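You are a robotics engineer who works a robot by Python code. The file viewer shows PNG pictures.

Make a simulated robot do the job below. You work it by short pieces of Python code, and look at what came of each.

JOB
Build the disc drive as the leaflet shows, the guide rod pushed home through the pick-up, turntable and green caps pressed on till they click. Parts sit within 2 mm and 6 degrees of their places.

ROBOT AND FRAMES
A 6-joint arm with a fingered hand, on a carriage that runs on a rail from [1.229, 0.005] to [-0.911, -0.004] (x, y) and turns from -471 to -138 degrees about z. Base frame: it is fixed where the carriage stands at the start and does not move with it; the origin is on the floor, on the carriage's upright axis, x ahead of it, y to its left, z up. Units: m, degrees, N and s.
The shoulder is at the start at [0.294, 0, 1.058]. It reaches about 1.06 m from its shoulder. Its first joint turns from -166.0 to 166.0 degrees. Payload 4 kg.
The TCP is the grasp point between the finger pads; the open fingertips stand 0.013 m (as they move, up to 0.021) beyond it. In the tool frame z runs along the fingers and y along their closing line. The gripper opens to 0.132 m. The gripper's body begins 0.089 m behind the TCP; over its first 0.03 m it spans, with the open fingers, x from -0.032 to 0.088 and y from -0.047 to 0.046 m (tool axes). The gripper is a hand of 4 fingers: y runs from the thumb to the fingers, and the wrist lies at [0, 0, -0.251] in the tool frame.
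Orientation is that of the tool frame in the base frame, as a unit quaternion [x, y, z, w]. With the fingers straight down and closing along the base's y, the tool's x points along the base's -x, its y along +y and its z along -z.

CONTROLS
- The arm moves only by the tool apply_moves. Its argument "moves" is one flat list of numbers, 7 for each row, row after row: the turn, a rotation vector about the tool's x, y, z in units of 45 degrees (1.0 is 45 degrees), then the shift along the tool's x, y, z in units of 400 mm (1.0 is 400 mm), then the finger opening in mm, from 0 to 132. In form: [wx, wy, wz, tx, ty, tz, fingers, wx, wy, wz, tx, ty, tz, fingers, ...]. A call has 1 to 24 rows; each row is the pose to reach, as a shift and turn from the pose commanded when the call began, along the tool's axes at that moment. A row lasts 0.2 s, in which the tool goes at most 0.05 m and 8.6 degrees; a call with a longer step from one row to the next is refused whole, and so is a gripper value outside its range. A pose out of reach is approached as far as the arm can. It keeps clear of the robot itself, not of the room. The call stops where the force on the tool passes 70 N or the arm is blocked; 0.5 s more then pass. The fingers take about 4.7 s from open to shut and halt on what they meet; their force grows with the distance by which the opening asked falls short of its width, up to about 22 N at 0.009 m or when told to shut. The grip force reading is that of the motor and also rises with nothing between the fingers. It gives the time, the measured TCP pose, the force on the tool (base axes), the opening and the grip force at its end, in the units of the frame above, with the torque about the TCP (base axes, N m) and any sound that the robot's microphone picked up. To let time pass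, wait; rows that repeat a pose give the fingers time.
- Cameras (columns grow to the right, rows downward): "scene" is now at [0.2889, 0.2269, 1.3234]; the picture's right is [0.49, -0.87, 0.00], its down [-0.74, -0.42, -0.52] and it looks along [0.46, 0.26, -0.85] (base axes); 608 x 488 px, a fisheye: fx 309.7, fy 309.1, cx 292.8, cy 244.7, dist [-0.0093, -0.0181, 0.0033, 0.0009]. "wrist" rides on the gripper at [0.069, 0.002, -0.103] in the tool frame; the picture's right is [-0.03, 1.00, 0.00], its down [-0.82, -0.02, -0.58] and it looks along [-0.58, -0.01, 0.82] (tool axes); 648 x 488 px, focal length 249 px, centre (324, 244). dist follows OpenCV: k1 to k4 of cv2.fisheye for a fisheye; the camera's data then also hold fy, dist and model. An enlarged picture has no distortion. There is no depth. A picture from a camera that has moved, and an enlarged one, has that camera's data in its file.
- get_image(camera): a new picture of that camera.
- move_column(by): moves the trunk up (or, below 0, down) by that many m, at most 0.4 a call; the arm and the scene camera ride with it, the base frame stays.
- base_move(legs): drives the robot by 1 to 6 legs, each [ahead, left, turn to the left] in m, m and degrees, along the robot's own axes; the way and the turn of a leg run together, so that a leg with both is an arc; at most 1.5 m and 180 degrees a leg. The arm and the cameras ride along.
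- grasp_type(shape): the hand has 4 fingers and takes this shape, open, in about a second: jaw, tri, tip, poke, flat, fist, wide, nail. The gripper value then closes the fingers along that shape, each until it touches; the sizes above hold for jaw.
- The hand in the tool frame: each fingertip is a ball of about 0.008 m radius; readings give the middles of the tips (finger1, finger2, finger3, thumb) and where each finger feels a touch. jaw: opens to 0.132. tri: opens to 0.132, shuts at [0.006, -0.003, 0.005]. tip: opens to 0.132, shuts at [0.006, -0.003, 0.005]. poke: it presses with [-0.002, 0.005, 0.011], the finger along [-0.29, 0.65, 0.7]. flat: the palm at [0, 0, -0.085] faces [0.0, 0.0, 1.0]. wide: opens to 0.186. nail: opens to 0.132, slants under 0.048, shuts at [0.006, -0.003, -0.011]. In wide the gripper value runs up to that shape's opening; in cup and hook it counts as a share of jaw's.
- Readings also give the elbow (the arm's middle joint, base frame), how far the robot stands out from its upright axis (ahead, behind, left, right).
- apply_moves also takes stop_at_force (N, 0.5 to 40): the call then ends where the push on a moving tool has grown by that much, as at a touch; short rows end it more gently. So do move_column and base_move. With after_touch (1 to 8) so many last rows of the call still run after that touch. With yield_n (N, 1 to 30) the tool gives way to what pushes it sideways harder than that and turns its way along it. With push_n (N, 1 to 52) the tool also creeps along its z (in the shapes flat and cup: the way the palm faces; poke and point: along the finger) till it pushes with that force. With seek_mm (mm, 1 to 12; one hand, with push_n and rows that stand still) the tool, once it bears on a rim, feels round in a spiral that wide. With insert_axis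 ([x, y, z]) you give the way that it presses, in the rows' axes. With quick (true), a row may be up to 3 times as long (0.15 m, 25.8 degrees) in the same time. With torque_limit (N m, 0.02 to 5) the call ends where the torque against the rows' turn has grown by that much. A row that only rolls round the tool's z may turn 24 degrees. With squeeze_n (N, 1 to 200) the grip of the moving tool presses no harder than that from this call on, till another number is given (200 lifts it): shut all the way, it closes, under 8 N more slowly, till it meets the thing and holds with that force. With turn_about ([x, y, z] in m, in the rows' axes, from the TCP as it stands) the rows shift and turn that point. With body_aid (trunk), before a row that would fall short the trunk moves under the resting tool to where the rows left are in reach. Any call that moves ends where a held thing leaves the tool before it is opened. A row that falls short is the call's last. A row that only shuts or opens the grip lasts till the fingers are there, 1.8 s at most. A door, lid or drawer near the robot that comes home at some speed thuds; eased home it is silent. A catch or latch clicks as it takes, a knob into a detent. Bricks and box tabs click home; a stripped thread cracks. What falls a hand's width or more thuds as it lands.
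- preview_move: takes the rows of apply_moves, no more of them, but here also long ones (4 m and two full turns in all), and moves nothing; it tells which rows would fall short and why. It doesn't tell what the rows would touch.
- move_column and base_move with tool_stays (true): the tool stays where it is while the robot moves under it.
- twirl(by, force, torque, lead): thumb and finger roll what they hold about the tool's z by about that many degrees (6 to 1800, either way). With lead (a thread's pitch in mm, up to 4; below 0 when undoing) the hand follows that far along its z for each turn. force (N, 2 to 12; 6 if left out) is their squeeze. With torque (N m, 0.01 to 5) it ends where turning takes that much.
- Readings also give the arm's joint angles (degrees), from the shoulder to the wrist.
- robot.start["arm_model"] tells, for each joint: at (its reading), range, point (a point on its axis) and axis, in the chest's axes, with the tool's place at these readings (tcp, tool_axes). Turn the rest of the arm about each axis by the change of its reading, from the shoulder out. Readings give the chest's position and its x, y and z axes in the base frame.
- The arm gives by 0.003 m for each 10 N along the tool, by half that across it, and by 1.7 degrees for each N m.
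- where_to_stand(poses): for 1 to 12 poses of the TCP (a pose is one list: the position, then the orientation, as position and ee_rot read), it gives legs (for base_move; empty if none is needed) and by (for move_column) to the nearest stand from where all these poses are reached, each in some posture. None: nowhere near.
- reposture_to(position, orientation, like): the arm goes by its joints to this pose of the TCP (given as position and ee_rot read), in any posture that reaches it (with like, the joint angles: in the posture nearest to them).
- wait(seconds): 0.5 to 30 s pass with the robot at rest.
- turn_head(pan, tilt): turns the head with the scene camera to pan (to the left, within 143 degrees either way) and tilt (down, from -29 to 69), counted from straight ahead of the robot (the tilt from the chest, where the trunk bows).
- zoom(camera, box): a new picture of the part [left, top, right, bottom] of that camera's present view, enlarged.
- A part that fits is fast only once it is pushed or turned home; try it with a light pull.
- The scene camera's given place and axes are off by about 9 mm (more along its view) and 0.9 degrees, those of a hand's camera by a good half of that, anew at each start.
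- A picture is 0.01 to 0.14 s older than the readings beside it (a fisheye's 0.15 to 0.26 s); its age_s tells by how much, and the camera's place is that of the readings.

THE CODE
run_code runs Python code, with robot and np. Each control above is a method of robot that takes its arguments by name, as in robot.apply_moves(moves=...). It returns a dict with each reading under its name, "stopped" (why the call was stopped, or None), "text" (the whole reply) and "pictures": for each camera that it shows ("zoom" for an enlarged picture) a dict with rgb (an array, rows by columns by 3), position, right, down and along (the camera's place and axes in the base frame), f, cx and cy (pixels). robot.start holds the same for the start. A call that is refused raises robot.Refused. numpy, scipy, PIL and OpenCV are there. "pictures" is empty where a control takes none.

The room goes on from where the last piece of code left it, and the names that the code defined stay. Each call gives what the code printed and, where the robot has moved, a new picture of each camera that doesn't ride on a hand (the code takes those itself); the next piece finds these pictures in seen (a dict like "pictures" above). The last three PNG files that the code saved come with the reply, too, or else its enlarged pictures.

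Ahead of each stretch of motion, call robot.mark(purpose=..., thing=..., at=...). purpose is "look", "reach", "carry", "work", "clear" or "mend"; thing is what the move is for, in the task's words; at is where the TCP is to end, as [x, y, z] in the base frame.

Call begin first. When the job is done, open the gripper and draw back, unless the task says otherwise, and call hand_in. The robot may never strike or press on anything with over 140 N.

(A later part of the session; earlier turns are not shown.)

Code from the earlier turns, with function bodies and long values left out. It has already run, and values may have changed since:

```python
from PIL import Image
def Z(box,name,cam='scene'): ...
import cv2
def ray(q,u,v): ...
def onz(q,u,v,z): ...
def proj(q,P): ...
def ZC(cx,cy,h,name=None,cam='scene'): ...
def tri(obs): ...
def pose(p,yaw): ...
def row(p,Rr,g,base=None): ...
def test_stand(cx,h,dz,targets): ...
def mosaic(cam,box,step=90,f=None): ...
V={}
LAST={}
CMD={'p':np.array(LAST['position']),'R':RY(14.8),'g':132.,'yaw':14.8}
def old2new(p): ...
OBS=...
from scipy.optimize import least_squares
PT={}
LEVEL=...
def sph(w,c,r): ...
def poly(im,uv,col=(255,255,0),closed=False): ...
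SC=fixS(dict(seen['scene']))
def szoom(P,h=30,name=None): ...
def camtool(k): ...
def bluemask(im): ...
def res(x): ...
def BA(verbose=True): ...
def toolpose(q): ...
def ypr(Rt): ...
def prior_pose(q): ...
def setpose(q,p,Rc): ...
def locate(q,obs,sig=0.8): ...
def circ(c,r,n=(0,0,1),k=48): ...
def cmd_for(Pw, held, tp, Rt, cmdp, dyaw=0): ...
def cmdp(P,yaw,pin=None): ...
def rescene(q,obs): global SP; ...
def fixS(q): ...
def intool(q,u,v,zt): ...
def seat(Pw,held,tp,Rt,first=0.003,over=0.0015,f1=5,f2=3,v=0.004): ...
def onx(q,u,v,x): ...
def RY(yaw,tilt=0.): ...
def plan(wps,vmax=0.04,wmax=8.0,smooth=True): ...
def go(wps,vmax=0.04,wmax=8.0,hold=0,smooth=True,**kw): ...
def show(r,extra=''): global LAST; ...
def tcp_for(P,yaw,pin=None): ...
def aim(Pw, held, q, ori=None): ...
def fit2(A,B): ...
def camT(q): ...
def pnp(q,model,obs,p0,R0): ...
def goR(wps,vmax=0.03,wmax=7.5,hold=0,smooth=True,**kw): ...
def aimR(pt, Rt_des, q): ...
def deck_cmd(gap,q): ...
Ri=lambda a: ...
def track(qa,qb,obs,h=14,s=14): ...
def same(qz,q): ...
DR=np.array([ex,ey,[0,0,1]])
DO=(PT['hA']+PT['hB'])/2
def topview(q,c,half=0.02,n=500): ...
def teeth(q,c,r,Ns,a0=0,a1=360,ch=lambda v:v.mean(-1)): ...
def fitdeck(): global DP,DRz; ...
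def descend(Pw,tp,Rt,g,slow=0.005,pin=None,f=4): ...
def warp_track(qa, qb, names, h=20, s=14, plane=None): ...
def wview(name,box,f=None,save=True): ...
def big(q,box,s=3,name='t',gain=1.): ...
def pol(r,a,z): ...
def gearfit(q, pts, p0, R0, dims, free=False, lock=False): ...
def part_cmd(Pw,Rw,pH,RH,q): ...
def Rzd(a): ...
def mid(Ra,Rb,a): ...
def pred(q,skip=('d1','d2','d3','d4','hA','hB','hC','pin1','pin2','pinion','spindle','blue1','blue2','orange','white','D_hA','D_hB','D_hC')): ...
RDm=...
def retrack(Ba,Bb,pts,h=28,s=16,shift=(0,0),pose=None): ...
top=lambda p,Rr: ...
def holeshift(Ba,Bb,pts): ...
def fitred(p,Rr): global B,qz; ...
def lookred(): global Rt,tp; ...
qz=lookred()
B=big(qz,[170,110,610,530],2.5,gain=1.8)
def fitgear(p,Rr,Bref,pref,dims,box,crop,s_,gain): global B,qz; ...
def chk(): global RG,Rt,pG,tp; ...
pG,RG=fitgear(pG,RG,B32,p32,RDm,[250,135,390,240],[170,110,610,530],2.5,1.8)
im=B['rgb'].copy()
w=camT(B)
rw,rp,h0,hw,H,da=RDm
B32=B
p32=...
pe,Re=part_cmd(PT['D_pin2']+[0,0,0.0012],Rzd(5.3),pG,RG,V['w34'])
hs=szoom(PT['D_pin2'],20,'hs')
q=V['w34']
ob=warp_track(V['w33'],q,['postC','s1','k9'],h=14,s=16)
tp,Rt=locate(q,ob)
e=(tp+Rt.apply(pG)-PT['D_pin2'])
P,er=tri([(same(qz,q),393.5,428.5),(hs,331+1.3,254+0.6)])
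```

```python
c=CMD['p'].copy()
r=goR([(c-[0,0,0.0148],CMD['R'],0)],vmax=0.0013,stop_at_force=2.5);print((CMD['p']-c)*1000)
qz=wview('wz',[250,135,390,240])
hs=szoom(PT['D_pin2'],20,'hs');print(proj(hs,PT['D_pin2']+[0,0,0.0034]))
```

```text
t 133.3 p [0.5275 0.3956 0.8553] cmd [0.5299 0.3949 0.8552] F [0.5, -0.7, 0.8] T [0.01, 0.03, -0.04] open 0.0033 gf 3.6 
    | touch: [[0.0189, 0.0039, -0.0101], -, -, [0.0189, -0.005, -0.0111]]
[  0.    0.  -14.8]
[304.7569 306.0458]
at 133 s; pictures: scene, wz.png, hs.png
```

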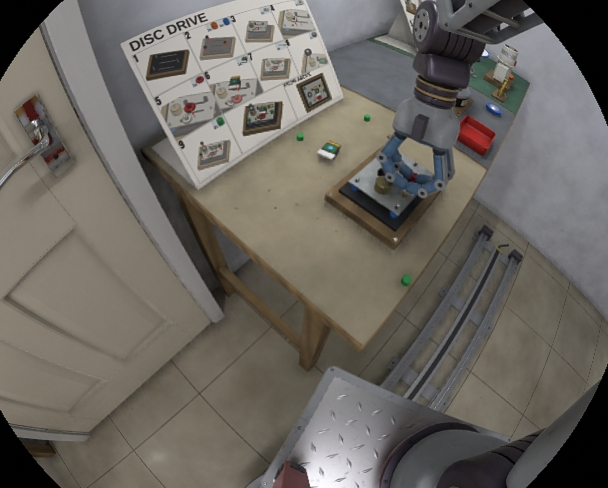

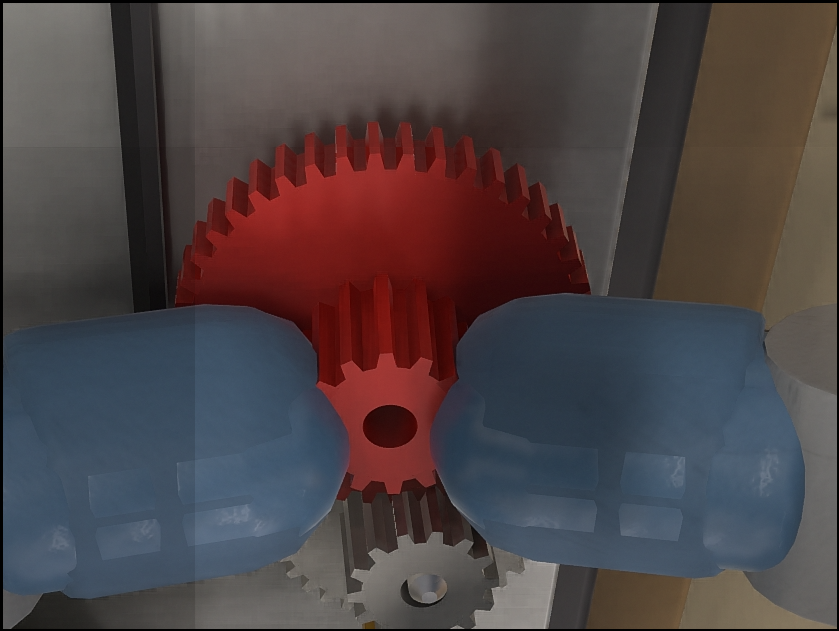

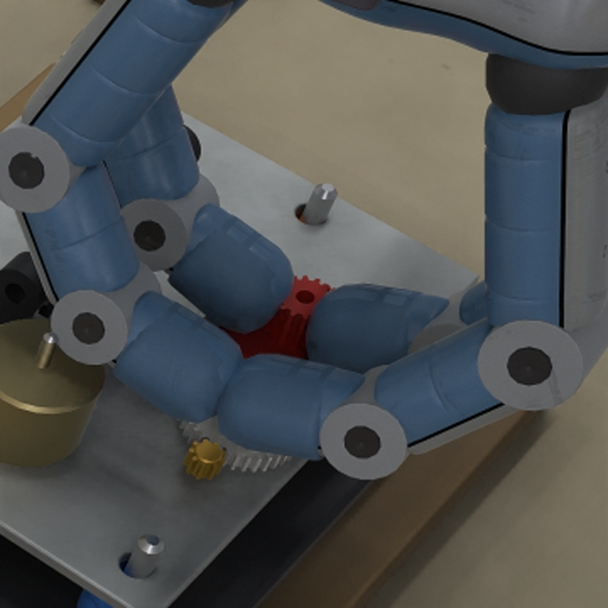

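```python
c=CMD['p'].copy();Rc=CMD['R']
robot.mark(purpose='clear',thing='red gear',at=list(map(float,c+[0,0,0.05])))
r=goR([(c,Rc,17)])
r=goR([(c+[0,0,0.018],Rc,20),(c+[0,0.02,0.06],RY(-150,5),30)],vmax=0.013,hold=1)
q=wview('w35',[0,0,540,260],f=747.);pred(q)
hs=szoom(PT['D_pin2'],20,'hs');print(proj(hs,PT['D_pin2']+[0,0,0.0034]))
hp=szoom(PT['lens'],16,'hp')
```

```text
t 134.9 p [0.5273 0.3958 0.8555] cmd [0.5299 0.3949 0.8552] F [0.9, -0.8, 1.5] T [0.06, 0.03, -0.02] open 0.0187 gf 0.1 
    | mean force: [0.42, -0.56, 0.94] | touch: [-, -, [-0.0188, -0.0265, -0.0056], -]
t 136.8 p [0.5288 0.4149 0.9158] cmd [0.5299 0.4149 0.9152] F [-0.6, -1.7, -0.7] T [0.05, 0.01, -0.01] open 0.0291 gf 0.0 
{'k1': (728, 703), 'k2': (238, 700), 'k8': (456, 385), 'lens': (264, 16), 'postA': (967, 708), 'postB': (679, 586), 'postC': (1137, 214), 's1': (988, 743), 's2': (589, 581), 's4': (1387, 210), 'r3a': (719, 484), 'r3b': (835, 146), 'D_d1': (977, 727), 'D_d2': (636, 585), 'D_d4': (1305, 274), 'D_spindle': (846, 643), 'D_pin1': (1044, 580), 'D_pin2': (1078, 499), 'D_pinion': (1007, 610), 'k11': (1505, 358), 'k12': (899, 740), 'k13': (799, 728), 'k9': (1188, 515)}
[304.7569 306.0458]
at 137 s; pictures: scene, w35.png, hs.png, hp.png
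```

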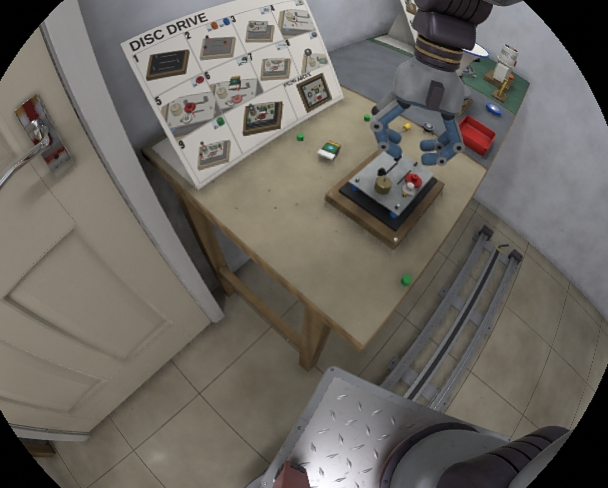

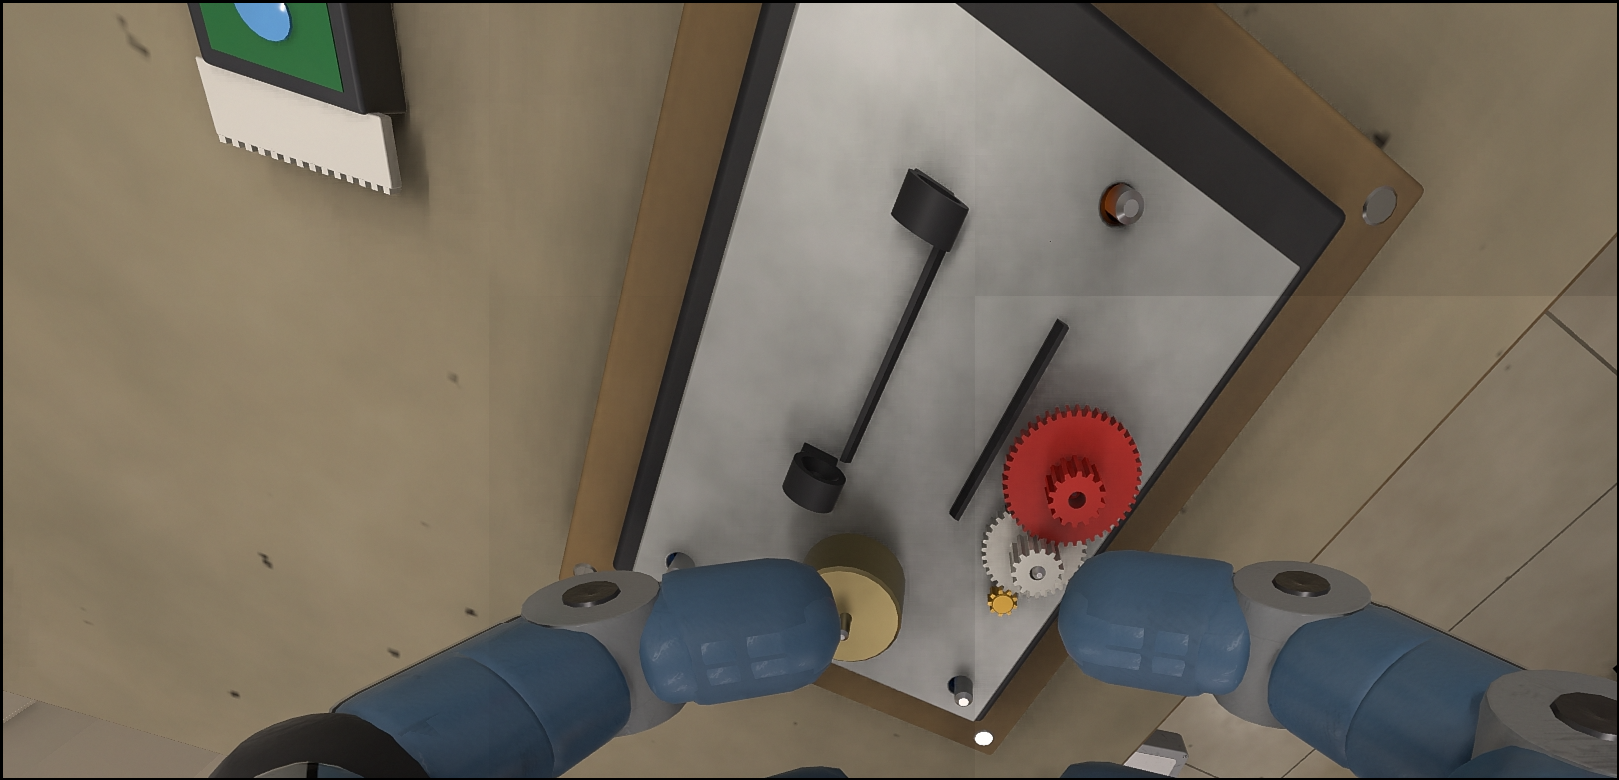

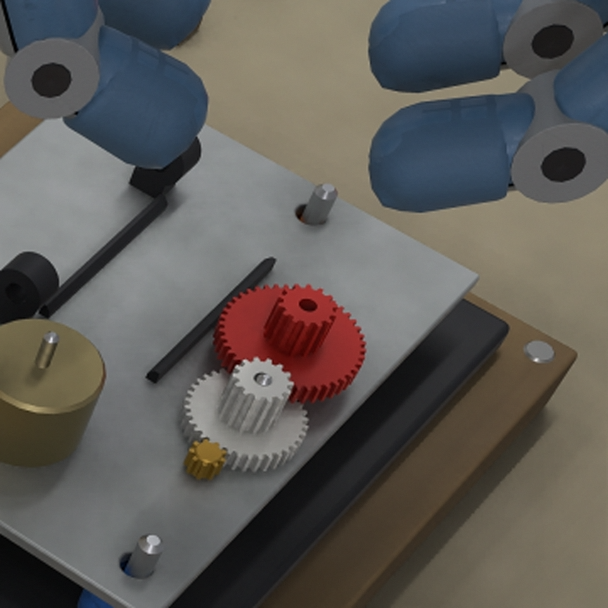

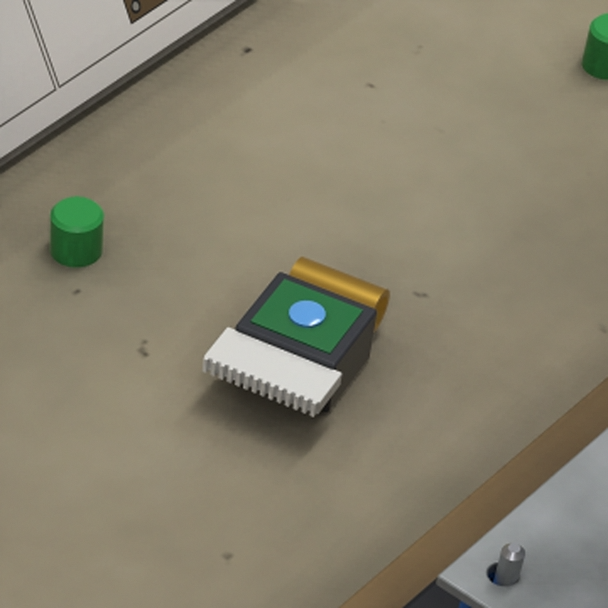

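```python
OBS['w35']=dict(postA=(963.5,702),postC=(1131,208),s1=(984,738.5),s4=(1380.5,205.5),k8=(453,378),k9=(1184,510.5))
for v,d in {'w17':dict(ga=(1232,149),gb=(1418.5,143),gc=(1343,311),gd=(1180,315)),'s1':dict(ga=(812,490),gb=(886,517),gc=(851,558),gd=(778,527)),'s0':dict(ga=(779,582),gb=(843,596),gc=(815,643),gd=(751,627)),'w35':dict(gc=(343,92.5),gd=(211,48.5)),'w4':dict(gb=(75,515),gc=(116,593))}.items(): OBS[v].update(d)
LEVEL.append(['ga','gb','gc','gd'])
BA(False);SP={k:V['s2'][k] for k in ['position','right','down','along']};SC.update(SP);ZT=PT['k1'][2]
locate(V['w35'],OBS['w35'])
DOBS=[(V['w35'],dict(pin1=(1038.5,574),pinion=(1002.5,603.5),d4=(1300,268),d1=(973,721)))];fitdeck()
G=np.array([PT[k] for k in ['ga','gb','gc','gd']]);PO=np.r_[G.mean(0)[:2],ZT]
px=(G[1]-G[0]+G[2]-G[3]);py=(G[0]-G[3]+G[1]-G[2]);aP=(np.degrees(np.arctan2(px[1],px[0]))+np.degrees(np.arctan2(py[1],py[0]))-90)/2;print('pickup yaw',aP,np.degrees(np.arctan2(px[1],px[0])))
inP=lambda P:np.round(Rzd(-aP).apply(P-PO)*1000,2)
for k in ['ga','gb','gc','gd','lens']: print(k,inP(PT[k]))
for nm,o in {'tube +x end':[(V['w4'],80,462),(V['s0'],861,588)],'rack tooth first':[(V['w17'],1115,424),(V['w35'],222,142)],'rack tooth last':[(V['w17'],1310,418),(V['w35'],387,193),(V['w4'],168,650)],'body top corner':[(V['w17'],1352,328),(V['w35'],360,112),(V['w4'],135,601)]}.items():
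    P,e=tri(o);print(nm,inP(P),e)
inD0=lambda P:np.round(DR@(P-DO)*1000,2)
for nm,o in {'eye1 -x face':[(V['w2'],185,353),(V['s1'],461,1011),(V['s0'],512,1148)],'eye2 -x face':[(V['w11'],1444,367),(V['s1'],321,870),(V['s0'],382,1039)],'rail +x end':[(V['w11'],1337,495),(V['w8'],908,381),(V['w10'],124,411)],'rail -x end':[(V['w11'],1094,501),(V['w2'],139,102),(V['w10'],332,558)],'rail2 -x end':[(V['w2'],157,302),(V['w8'],1055,583),(V['w10'],281,625)]}.items():
    P,e=tri(o);print(nm,inD0(P),e)
z=ZC(315,93,24);c=np.float32([[0,0],[1,0],[1,1],[0,1]]);Image.fromarray(z['rgb']).resize((1216,1216),Image.BICUBIC).save('t.png')
```

```text
scene [ 3.23 -3.29 25.82] [-0.18  0.15  0.41]
wrist [1.3  2.47 2.79] [-0.2   0.73 -0.07]
e [-0.32 -1.3   1.46] [ 0.   -0.03  0.14] {'postA': [-0.1, -0.1], 'postC': [0.1, -0.3], 's1': [0.0, 0.1], 's4': [0.5, 0.4], 'k8': [0.2, -0.0], 'k9': [-0.4, -0.3], 'gc': [-0.2, 0.5], 'gd': [-0.1, -0.0]}
tool [529.7  415.1  914.95] [-149.86    4.51   -2.65] minus cmd [-0.21  0.25 -0.23] minus reading [ 0.9   0.2  -0.85]
deck [485.3524 428.3216 844.5645] 0.025401084580271165 rel posts [-0.429   0.8555 -7.7484] [ 0.7 -0.8  0.3  0.1 -0.6  0.3 -0.3 -0.1  0.2]
pickup yaw -77.75305722913987 -77.47239274028178
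ga [-11.04   8.99  16.38]
gb [11.12  9.13 16.4 ]
gc [11.03 -9.02 16.42]
gd [-11.12  -9.1   16.46]
lens [ 0.02  0.22 17.13]
tube +x end [12.39 18.58 10.65] [0.2 0.2]
rack tooth first [-14.88 -24.74  14.8 ] [0.1 0.1]
rack tooth last [ 14.9  -24.45  14.68] [0.  0.2 0.2]
body top corner [ 13.69 -11.22  16.03] [0.2 0.3 0.3]
eye1 -x face [36.3  18.04  9.96] [0.3 0.4 0.6]
eye2 -x face [90.84 18.06 10.08] [0.2 0.2 0.1]
rail +x end [ 90.02 -13.87   2.14] [0.2 0.2 0.1]
rail -x end [ 44.18 -13.88   2.29] [0.2 0.4 0.3]
rail2 -x end [44.07 13.43  2.42] [0.5 0.2 0.3]
at 137 s; pictures: t.png
```

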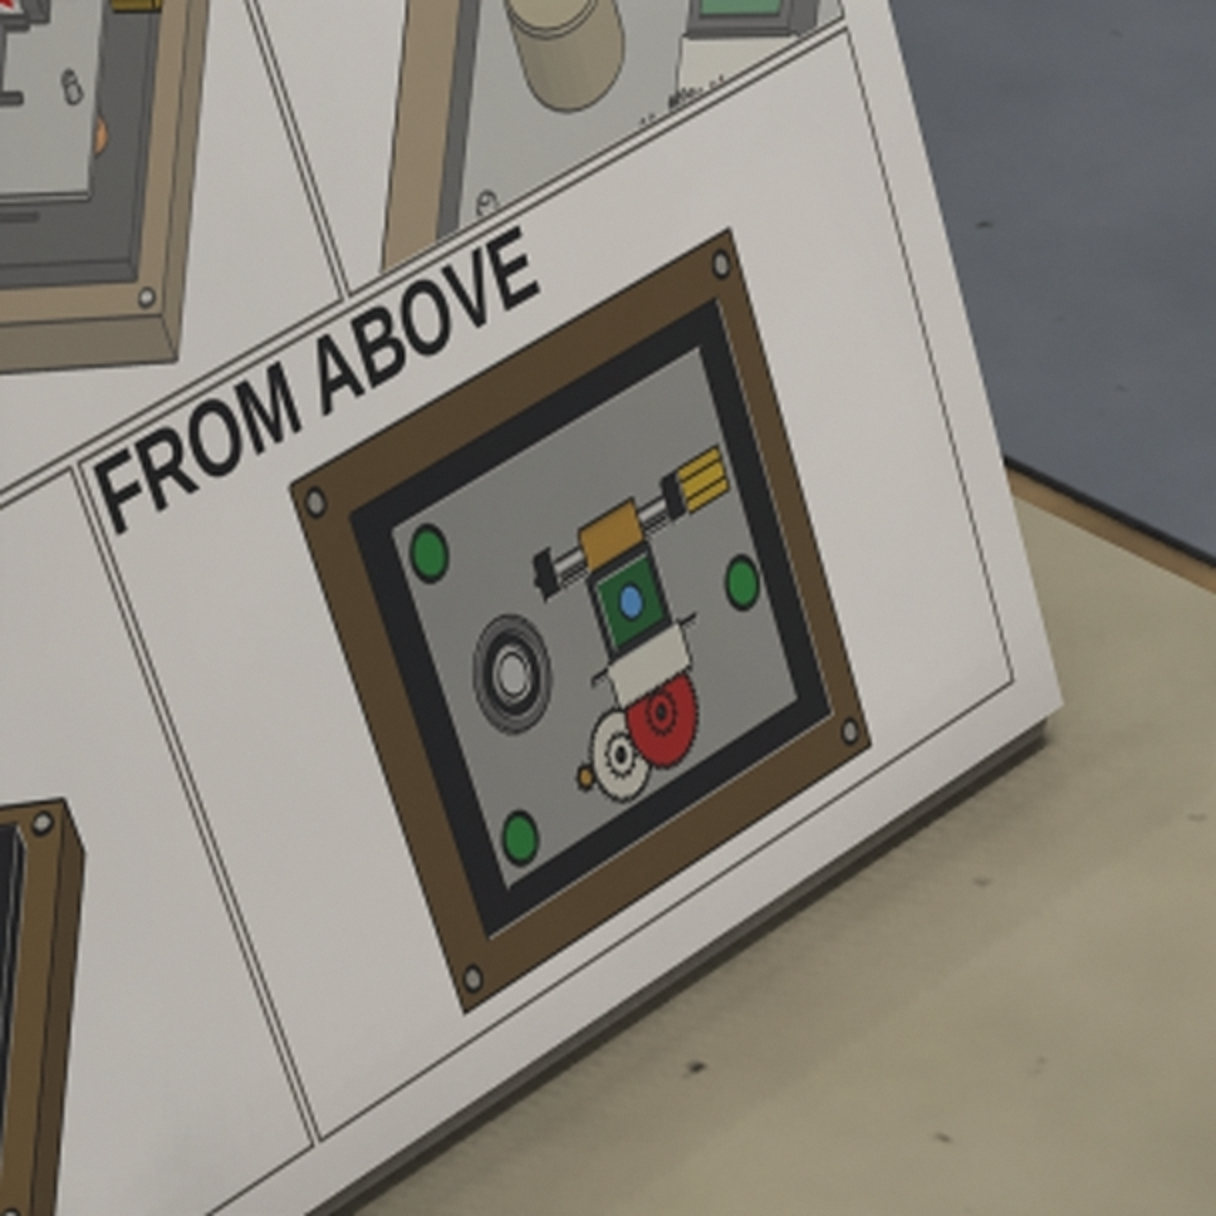

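```python
Hh,_=cv2.findHomography(np.float32([(520,837),(429,553),(741,583),(661,711),(512,675),(621,755)]),np.float32([(0,-39),(0,39),(111,-12),(66,-30.4),(16,0),(46.1,-34.4)]))
print(cv2.perspectiveTransform(np.float32([[(631,602),(535,577),(682,491),(723,467),(673,497),(546,572)]]),Hh))
PPK=PO+Rzd(aP).apply([0,-0.0005,0.0128]);o=(aP+90,8);print(PPK,o)
```

```text
[[[ 67.4409  -0.3449]
  [ 35.1823  19.0573]
  [ 99.1299  18.2375]
  [117.3582  18.007 ]
  [ 95.0685  18.1172]
  [ 39.7299  18.6672]]]
[0.543  0.5668 0.815 ] (np.float64(12.24694277086013), 8)
at 137 s; pictures: none, as the robot has not moved
```

```python
robot.mark(purpose='reach',thing='pick-up',at=list(map(float,tcp_for(PPK,o))))
r=show(robot.grasp_type(shape='jaw'));CMD['g']=132.;OFF=np.array([-0.2,0.3,0])*1e-3
c=CMD['p'].copy();CMD['g']=40.
r=goR([(c+[0.008,0.07,0.0],RY(-70,6),40),(cmdp(PPK+[0,-0.01,0.065],(-5,8)),RY(-5,8),40),(cmdp(PPK+[0,0,0.02],o),RY(*o),40)],vmax=0.02,wmax=8.2,hold=2,squeeze_n=12)
q=wview('w36',[60,0,600,300],f=747.);pred(q)
```

```text
t 137.7 p [0.5288 0.4147 0.9156] cmd [0.5299 0.4149 0.9152] F [-0.1, -0.6, -0.2] T [0.01, 0.01, 0.0] open 0.1248 gf 0.1 
t 142.7 p [0.5584 0.5694 0.8409] cmd [0.5599 0.5699 0.8424] F [0.6, -0.3, 0.6] T [0.02, -0.03, 0.0] open 0.0396 gf 0.1 
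    | mean force: [-0.21, 0.34, -0.35]
{'g2': (1162, 560), 'k3': (1043, 844), 'k7': (1118, 462), 'k8': (633, 0), 'lens': (773, 543), 'rodtip': (471, 875), 's3': (388, 797), 'r3b': (171, 647), 'D_d3': (232, 822), 'ga': (836, 583), 'gb': (713, 587), 'gc': (703, 491), 'gd': (839, 488)}
at 143 s; pictures: scene, w36.png
```

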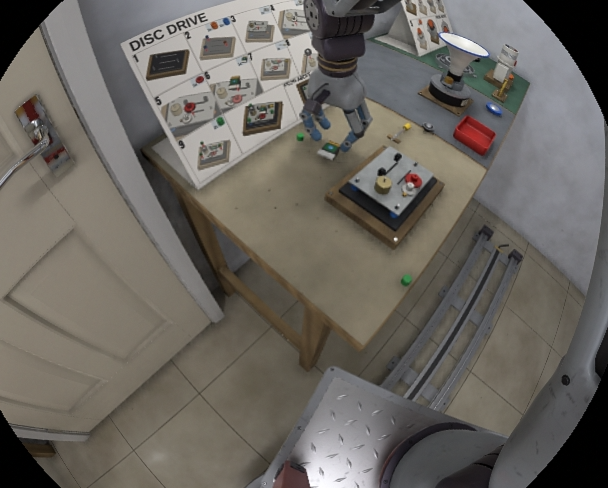

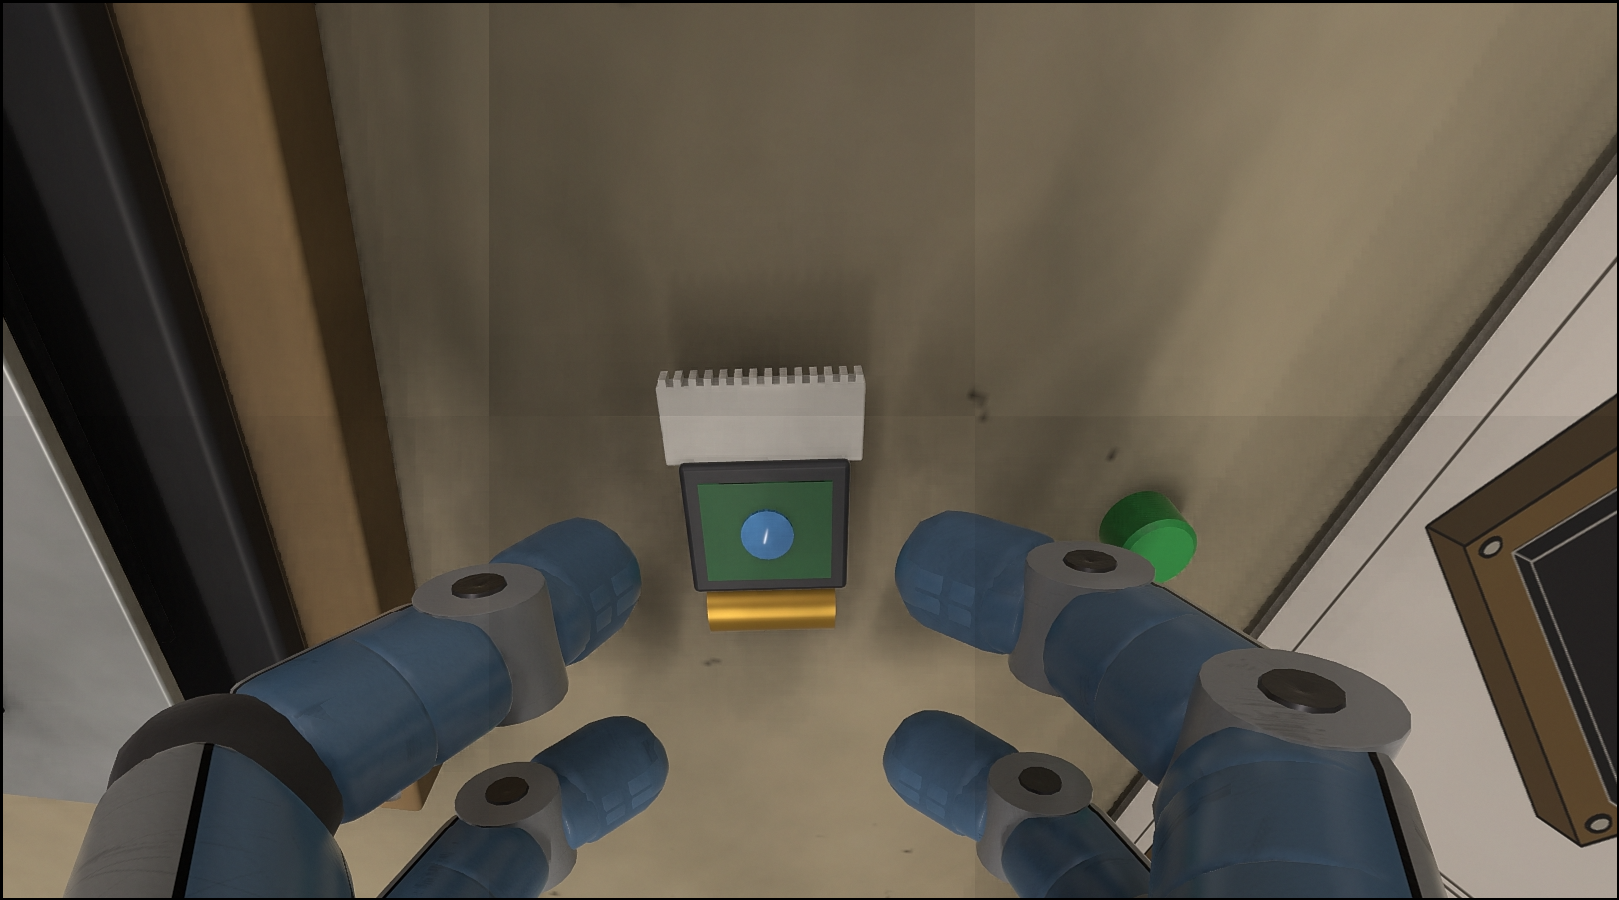

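```python
OBS['w36']=dict(ga=(831,578.5),gb=(707.5,581.5),gc=(698,484),gd=(832.5,481),k7=(1112,454.5))
tp,Rt=locate(V['w36'],OBS['w36']);OFF=tp-CMD['p']
PK={k:Rzd(-aP).apply(PT[k]-PO) for k in ['ga','gb','gc','gd']}
for n,uv in dict(k14=(712,662),k15=(975,397),k16=(907,851)).items(): PT[n]=onz(V['w36'],*uv,ZT)
r=descend(PPK-[0,0,0.0003],tp,Rt,36,slow=0.006)
if not r['stopped']: r=goR([(CMD['p'],CMD['R'],0)],hold=4,squeeze_n=10)
q=wview('w37',[60,0,600,300],f=747.,save=False)
tp,Rt=locate(q,warp_track(V['w36'],q,['k7','k14','k15'],h=14))
qz=same(wview('w37z',[262,115,370,245],save=False),q);B=big(qz,[60,30,590,720],1.6,gain=1.2)
```

```text
e [0.59 1.1  0.82] [ 0.1   0.04 -0.13] {'ga': [-0.3, -1.0], 'gb': [0.0, -0.5], 'gc': [-0.6, 0.7], 'gd': [0.7, 0.2], 'k7': [0.3, 0.6]}
tool [559.06 570.49 842.27] [12.1  -7.59  1.62] minus cmd [-0.88  0.58 -0.16] minus reading [0.66 1.09 1.37]
delta [  0.7261  -0.3426 -20.2143]
t 144.0 p [0.5602 0.5703 0.8211] cmd [0.5607 0.5696 0.8222] F [-0.4, 0.1, 0.0] T [0.01, 0.0, 0.02] open 0.0366 gf 0.0 
t 147.0 p [0.5602 0.5702 0.8211] cmd [0.5607 0.5696 0.8222] F [0.1, 0.0, -0.1] T [-0.02, 0.0, 0.0] open 0.0165 gf 9.8 
    | mean force: [0.04, -0.01, -0.04] | touch: [[0.0181, 0.0131, 0.0046], -, -, [0.0174, -0.0147, 0.0053]]
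e [ 0.11 -0.49  0.37] [ 0.03  0.   -0.02] {'k7': [0.1, 0.3], 'k15': [-0.2, -0.3]}
tool [558.9  570.04 822.23] [12.2  -7.64  1.54] minus cmd [-1.76  0.47  0.02] minus reading [-1.3  -0.16  1.13]
at 147 s; pictures: scene, t.png
```

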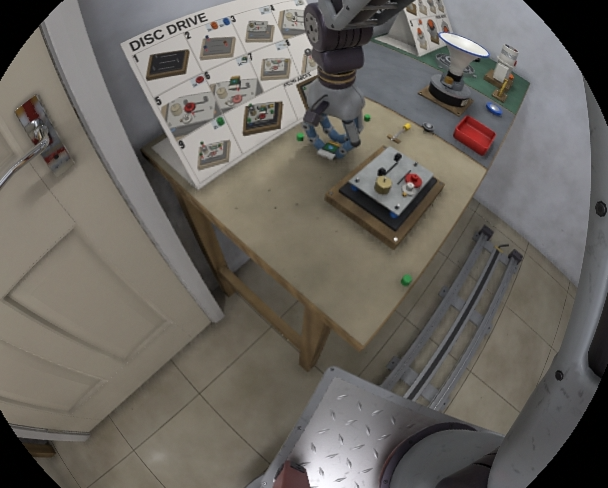

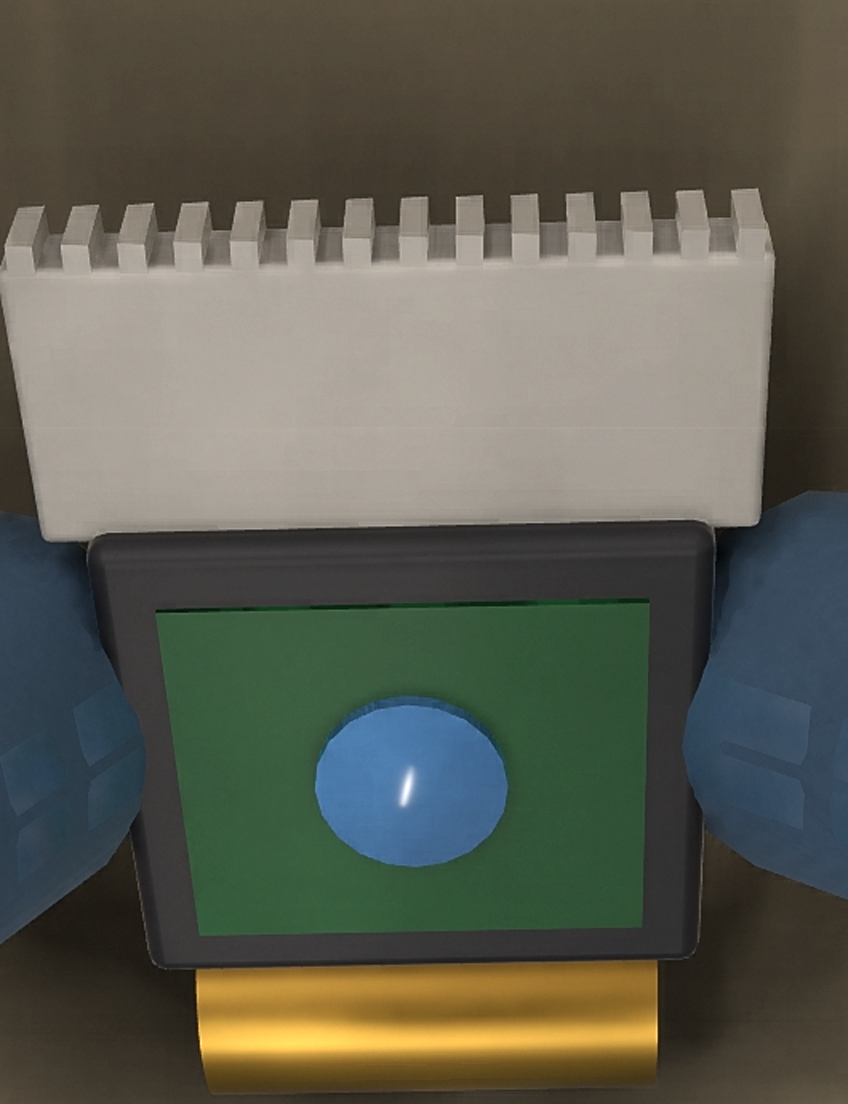

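```python
PK=dict(ga=np.array([-11,9,16.4]),gb=np.array([11,9,16.4]),gc=np.array([11,-9,16.4]),gd=np.array([-11,-9,16.4]),t1=np.array([-14.85,-24.6,14.75]),t2=np.array([14.85,-24.6,14.75]));PK={k:v/1000 for k,v in PK.items()}
ob37=dict(ga=(643,927),gb=(198,936),gc=(156,613),gd=(650,603),t1=(753,228),t2=(19,245));B37=B
pP,RP=pnp(camT(B),PK,ob37,Rt.inv().apply(PO-tp),Rt.inv()*Rzd(aP));print((tp+Rt.apply(pP)-PO)*1000,(Rt*RP).as_euler('ZYX',degrees=True))
def flatfit(q,model,ob,p0,a0):
    f=lambda x:(proj(q,np.r_[x[:2],p0[2]]+Rzd(x[2]*1000).apply([model[n] for n in ob]))-np.array(list(ob.values()))).ravel()
    s=least_squares(f,[p0[0],p0[1],a0/1000],x_scale=0.001);print('flat',np.round(s.fun,1));return np.r_[s.x[:2],p0[2]],s.x[2]*1000
p,a=flatfit(B,PK,ob37,PO,aP);print((p-PO)*1000,a)
pP,RP=Rt.inv().apply(p-tp),Rt.inv()*Rzd(a)
PF=DP+DRz.apply([0.0672,0,0])
pe,Re=part_cmd(PF+[0,0,0.010],DRz,pP,RP,V['w37'])
robot.mark(purpose='carry',thing='pick-up',at=list(map(float,pe-[0,0,0.010])))
c=CMD['p'].copy();Rc=CMD['R']
r=goR([(c+[0,-0.002,0.035],mid(Rc,Re,0.05),0),(np.r_[0.556,0.52,pe[2]+0.026],mid(Rc,Re,0.5),0),(pe+[0,0.01,0.022],mid(Rc,Re,0.97),0),(pe,Re,0)],vmax=0.018,hold=2)
q=wview('w38',[60,0,600,300],f=747.);pred(q)
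qz=wview('w38z',[262,115,370,245],save=False);B=big(qz,[60,30,590,720],1.6,gain=1.2,name=None)
ob38=track(B37,B,ob37,h=16,s=25);print(ob38)
```

```text
pnp {'ga': [-0.4, 0.4], 'gb': [0.4, 0.4], 'gc': [-0.7, -2.9], 'gd': [1.0, -3.6], 't1': [0.0, 0.8], 't2': [-0.2, 0.6]}
[-0.2984 -0.5771  1.4962] [-77.5582   0.1939   0.3687]
flat [-4.  -6.2  2.8 -5.9  2.9 -3.7 -2.6 -4.5 -5.1  6.6  5.8  6.2]
[ 0.3773 -0.5579  0.    ] -77.62329975236581
t 150.4 p [0.5548 0.4433 0.8737] cmd [0.5539 0.4434 0.8746] F [0.3, 0.0, 0.2] T [0.01, 0.01, -0.02] open 0.0165 gf 10.1 
    | mean force: [-0.1, -0.28, -0.42] | touch: [[0.0178, 0.0128, 0.0047], -, -, [0.018, -0.0151, 0.0053]]
{'g3': (383, 890), 'k1': (1398, 478), 'k2': (1393, 862), 'k4': (54, 662), 'k8': (1018, 764), 'lens': (823, 867), 'postA': (1292, 256), 'postB': (1122, 701), 'postC': (508, 473), 'rodtip': (380, 706), 's2': (1180, 692), 's3': (523, 706), 's4': (276, 12), 'r3a': (1012, 639), 'r3b': (682, 645), 'D_d1': (1372, 162), 'D_d2': (1142, 712), 'D_d3': (557, 724), 'D_d4': (386, 186), 'D_spindle': (1128, 588), 'D_pin1': (948, 323), 'D_pin2': (797, 360), 'D_pinion': (1048, 300), 'k12': (1511, 149), 'k13': (1462, 358), 'ga': (805, 888), 'gb': (789, 849), 'gc': (845, 841), 'gd': (857, 881), 'k14': (698, 818), 'k15': (883, 879)}
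{'ga': (642.9996948242188, 926.9282836914062), 'gb': (197.8980255126953, 935.9673461914062), 'gc': (156.1973876953125, 612.9555053710938), 'gd': (649.9391479492188, 602.9444580078125), 't1': (753.2589111328125, 227.59083557128906), 't2': (18.898052215576172, 245.1333770751953)}
at 150 s; pictures: scene, w38.png
```

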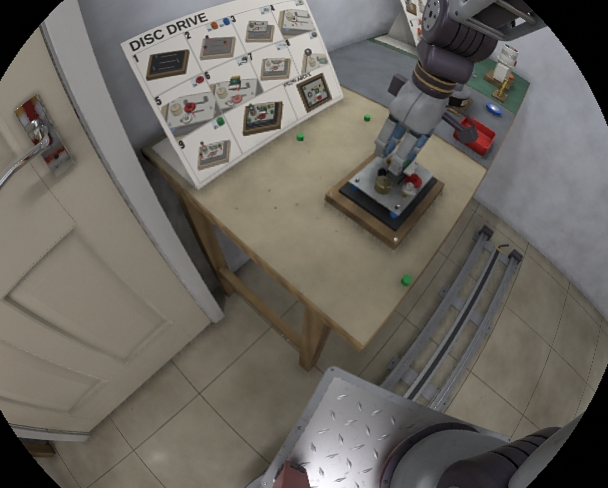

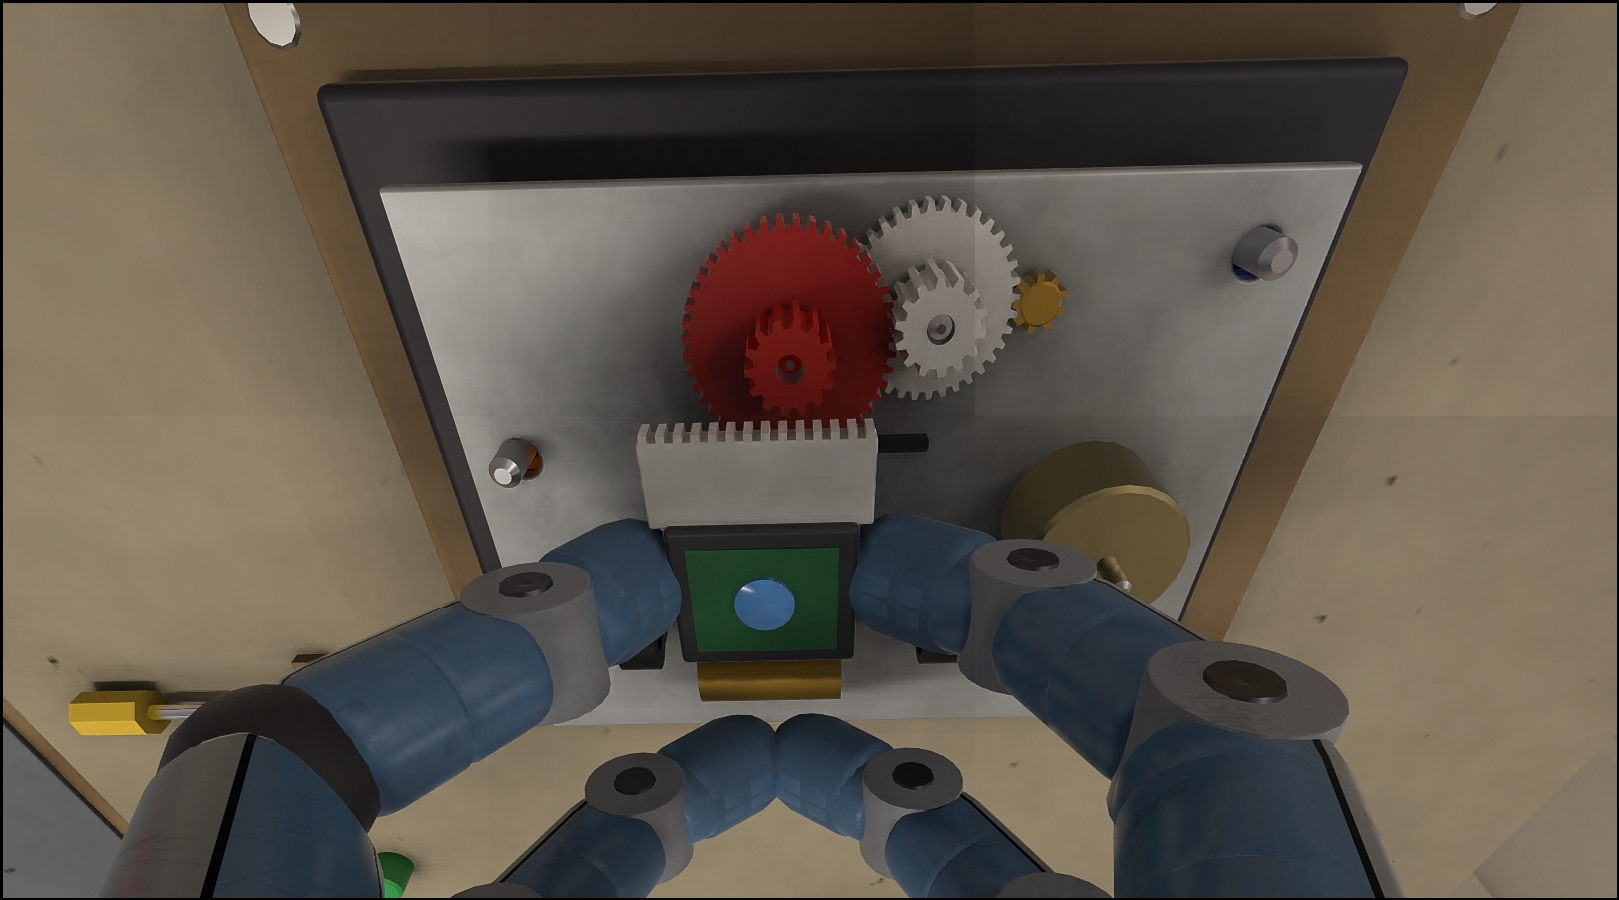

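```python
OBS['w38']=dict(postA=(1282,260),postC=(503,476),k1=(1391,480.5),k12=(1502,152),k13=(1455,360.5),k4=(52,661),k8=(1014,764.5))
BA(False);SP={k:V['s2'][k] for k in ['position','right','down','along']};SC.update(SP);ZT=PT['k1'][2]
tp,Rt=locate(V['w38'],OBS['w38'])
DOBS.append((V['w38'],dict(pin1=(942,328),pin2=(790,365),pinion=(1042,304),d1=(1363,167),d4=(379,190))));fitdeck()
PK={k:v*[1.007,1.007,1] for k,v in PK.items()}
p2,R2=pnp(camT(B),PK,ob38,pP,RP);print((p2-pP)*1000);pP=pP*0.3+p2*0.7
inD=lambda P:np.round(DRz.inv().apply(P-DP)*1000,2)
print(inD(tp+Rt.apply(pP)),(DRz.inv()*Rt*RP).as_euler('ZYX',degrees=True))
Pr=onz(V['w38'],790,369.5,DP[2]+0.018);print(inD(Pr),teeth(V['w38'],Pr,0.0055,[14],ch=lambda v:v[...,0]))
```

```text
scene [ 3.28 -3.37 25.84] [-0.19  0.16  0.41]
wrist [1.44 2.48 2.79] [-0.21  0.74 -0.06]
e [-0.85 -0.61  0.29] [0.08 0.01 0.04] {'postA': [0.0, 0.2], 'postC': [-0.1, -0.7], 'k1': [0.4, -0.3], 'k12': [0.2, 0.1], 'k13': [-0.3, 0.2], 'k4': [0.1, 0.6], 'k8': [-0.1, -0.1]}
tool [555.44 443.81 873.89] [89.96 -0.06  8.3 ] minus cmd [ 1.53  0.4  -0.72] minus reading [0.64 0.51 0.19]
deck [485.2883 428.1841 844.6417] 0.06387047027588448 rel posts [-0.5503  0.8294 -7.6495] [ 0.6 -0.2  0.2  0.6 -0.8  0.8 -0.3  0.4 -1.5 -0.5  0.1 -0.9 -0.8  0.  -0.5  0.1  1.7  0.2  1.2]
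pnp {'ga': [-0.3, 0.3], 'gb': [0.4, 0.5], 'gc': [-0.8, -2.9], 'gd': [1.2, -3.7], 't1': [-0.0, 1.1], 't2': [-0.1, 0.5]}
[ 0.0942  0.2351 -0.8857]
[70.43  0.04  9.65] [0.1748 0.0457 0.5068]
[ 65.96 -30.78  18.  ] (14, np.float64(3.75), np.float64(8.8))
at 150 s; pictures: none, as the robot has not moved
```

```python
def chkP():
    global tp,Rt,pP,RP
    q=wview('w39',[60,0,600,300],f=747.,save=False)
    ob=warp_track(V['w38'],q,['postA','postC','k1','k12','D_pin1'],h=12,s=18);tp,Rt=locate(q,ob)
    e=inD(tp+Rt.apply(pP));print(e,(DRz.inv()*Rt*RP).as_euler('ZYX',degrees=True));return e
r=goR([(CMD['p']+[-0.0028,0,-0.0048],CMD['R'],0)],vmax=0.003,hold=1)
e=chkP()
if abs(e[0]-67.2)<1.2 and abs(e[1])<1:
    dx=np.clip(67.2-e[0],-1,0)/1000
    r=goR([(CMD['p']+[dx,0,-(e[2]+0.7)/1000],CMD['R'],0)],vmax=0.0013,stop_at_force=4);e=chkP()
Image.fromarray(V['w39']['rgb'][150:850,350:1350]).save('t.png')
hs=szoom(PF+[0,0,0.01],22,'hs')
```

```text
t 151.2 p [0.5524 0.4433 0.8689] cmd [0.5511 0.4434 0.8698] F [0.7, 0.6, 0.1] T [0.01, 0.04, 0.01] open 0.0165 gf 10.0 
    | touch: [[0.0179, 0.0128, 0.0049], -, -, [0.0179, -0.0146, 0.0051]]
e [-1.15 -0.    0.52] [ 0.13 -0.02  0.06] {'postA': [0.1, -0.4], 'postC': [0.1, 0.3], 'k1': [0.1, 0.2], 'k12': [-0.2, 0.1], 'D_pin1': [-0.1, -0.1]}
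tool [552.29 443.57 868.69] [89.89 -0.05  8.2 ] minus cmd [ 1.19  0.16 -1.12] minus reading [-0.11  0.27 -0.21]
[67.26 -0.23  4.48] [0.1073 0.0728 0.4067]
t 152.3 p [0.5503 0.4441 0.8638] cmd [0.551  0.4434 0.8646] F [0.9, 0.5, 0.4] T [0.02, 0.0, 0.02] open 0.0165 gf 9.7 
    | touch: [[0.0175, 0.013, 0.0045], -, -, [0.0186, -0.0143, 0.005]]
e [-0.26 -0.19  0.53] [ 0.01  0.03 -0.03] {'postA': [-0.0, -0.3], 'postC': [-0.0, -0.2], 'k1': [-0.1, 0.3], 'k12': [-0.0, -0.1], 'D_pin1': [0.1, 0.4]}
tool [551.37 443.6  864.  ] [89.93 -0.09  8.22] minus cmd [ 0.32  0.19 -0.63] minus reading [ 1.07 -0.5   0.2 ]
[66.36 -0.2  -0.22] [0.1407 0.0249 0.4206]
at 152 s; pictures: scene, t.png, hs.png
```

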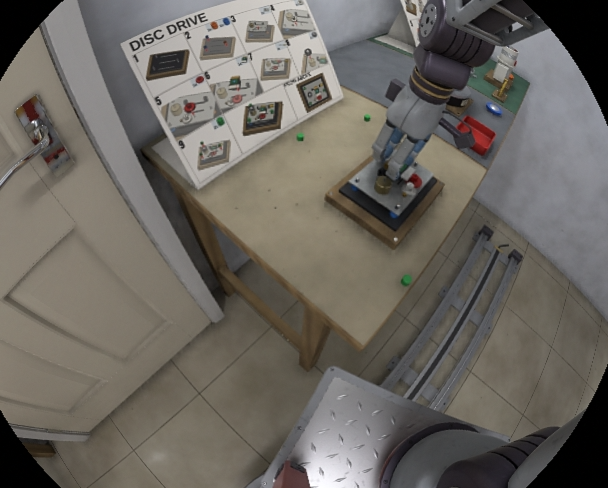

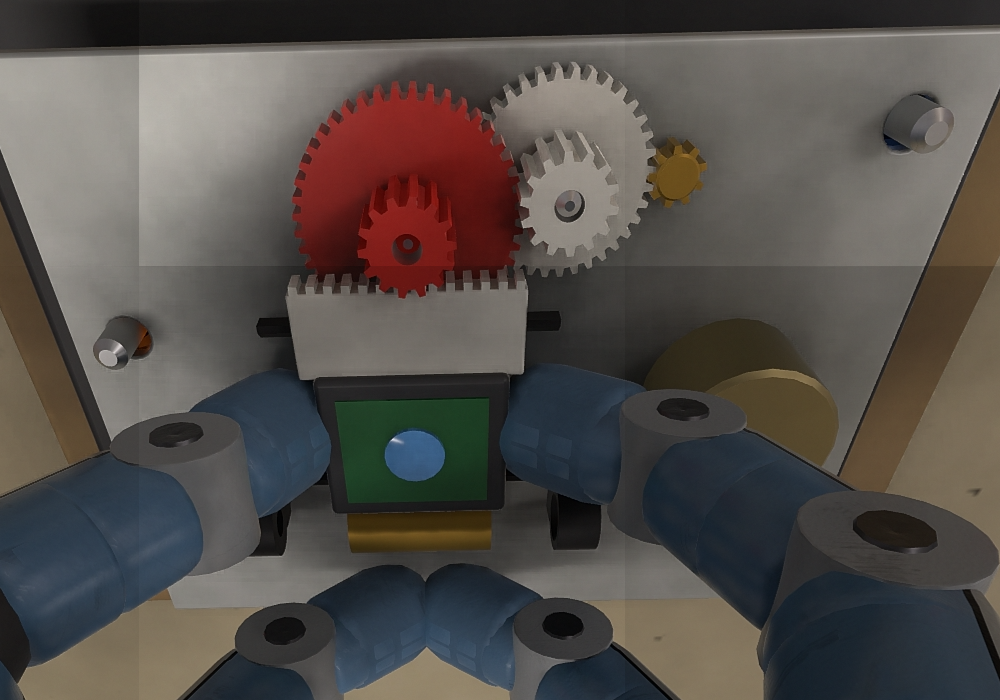

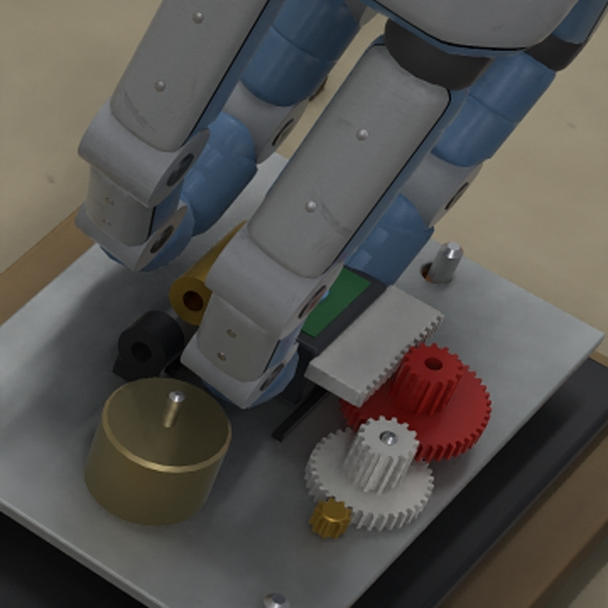

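```python
r=goR([(CMD['p']+[0.0006,0,-0.0004],CMD['R'],0)],hold=2);e=chkP()
c=CMD['p'].copy();Rc=CMD['R']
if abs(e[0]-67.3)<1.1:
    robot.mark(purpose='clear',thing='pick-up',at=list(map(float,c+[0,0,0.03])))
    r=goR([(c,Rc,33)])
    r=goR([(c+[0,0,0.028],Rc,33)],vmax=0.01,hold=1)
    q=wview('w40',[60,0,600,300],f=747.);pred(q)
hr=szoom([0.70,0.502,0.808],16,'hr')
```

```text
t 153.0 p [0.5503 0.444  0.8638] cmd [0.5516 0.4434 0.8642] F [0.6, 0.8, 0.4] T [0.03, -0.04, -0.04] open 0.0165 gf 10.1 
    | mean force: [0.45, 1.0, 0.59] | touch: [[0.0181, 0.0128, 0.0051], -, -, [0.0185, -0.0153, 0.0054]]
e [-0.28 -0.24  0.64] [ 0.04  0.01 -0.02] {'postA': [0.2, -0.5], 'postC': [-0.1, -0.2], 'k1': [0.2, 0.0], 'k12': [-0.2, 0.2], 'D_pin1': [-0.0, 0.6]}
tool [551.32 443.51 864.07] [89.94 -0.11  8.23] minus cmd [-0.32  0.1  -0.16] minus reading [ 1.02 -0.49  0.27]
[66.32 -0.28 -0.15] [0.1494 0.0026 0.4319]
t 154.8 p [0.5525 0.4425 0.8633] cmd [0.5516 0.4434 0.8642] F [5.5, -0.6, 1.8] T [-0.06, 0.09, 0.12] open 0.035 gf 0.0 
    | mean force: [1.64, -0.03, 1.28] | touch: [[0.0184, 0.0397, -0.0004], -, -, -]
t 156.1 p [0.5509 0.4441 0.8907] cmd [0.5516 0.4434 0.8922] F [0.0, -1.1, -0.4] T [-0.01, 0.0, 0.04] open 0.0338 gf 0.1 
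{'g3': (391, 851), 'k1': (1334, 449), 'k2': (1353, 826), 'k4': (84, 626), 'k7': (852, 885), 'k8': (992, 727), 'lens': (809, 826), 'postA': (1200, 233), 'postB': (1074, 649), 'postC': (512, 431), 'rodtip': (390, 669), 's2': (1138, 651), 's3': (525, 665), 's4': (307, 21), 'r3a': (977, 597), 'r3b': (672, 603), 'D_d1': (1270, 151), 'D_d2': (1097, 663), 'D_d3': (557, 675), 'D_d4': (406, 173), 'D_spindle': (1066, 532), 'D_pin1': (899, 292), 'D_pin2': (767, 325), 'D_pinion': (990, 273), 'k12': (1417, 142), 'k13': (1386, 335), 'ga': (791, 848), 'gb': (776, 809), 'gc': (829, 800), 'gd': (841, 840), 'k14': (690, 782), 'k15': (868, 844), 'k16': (568, 888)}
at 156 s; pictures: scene, w40.png, hr.png
```

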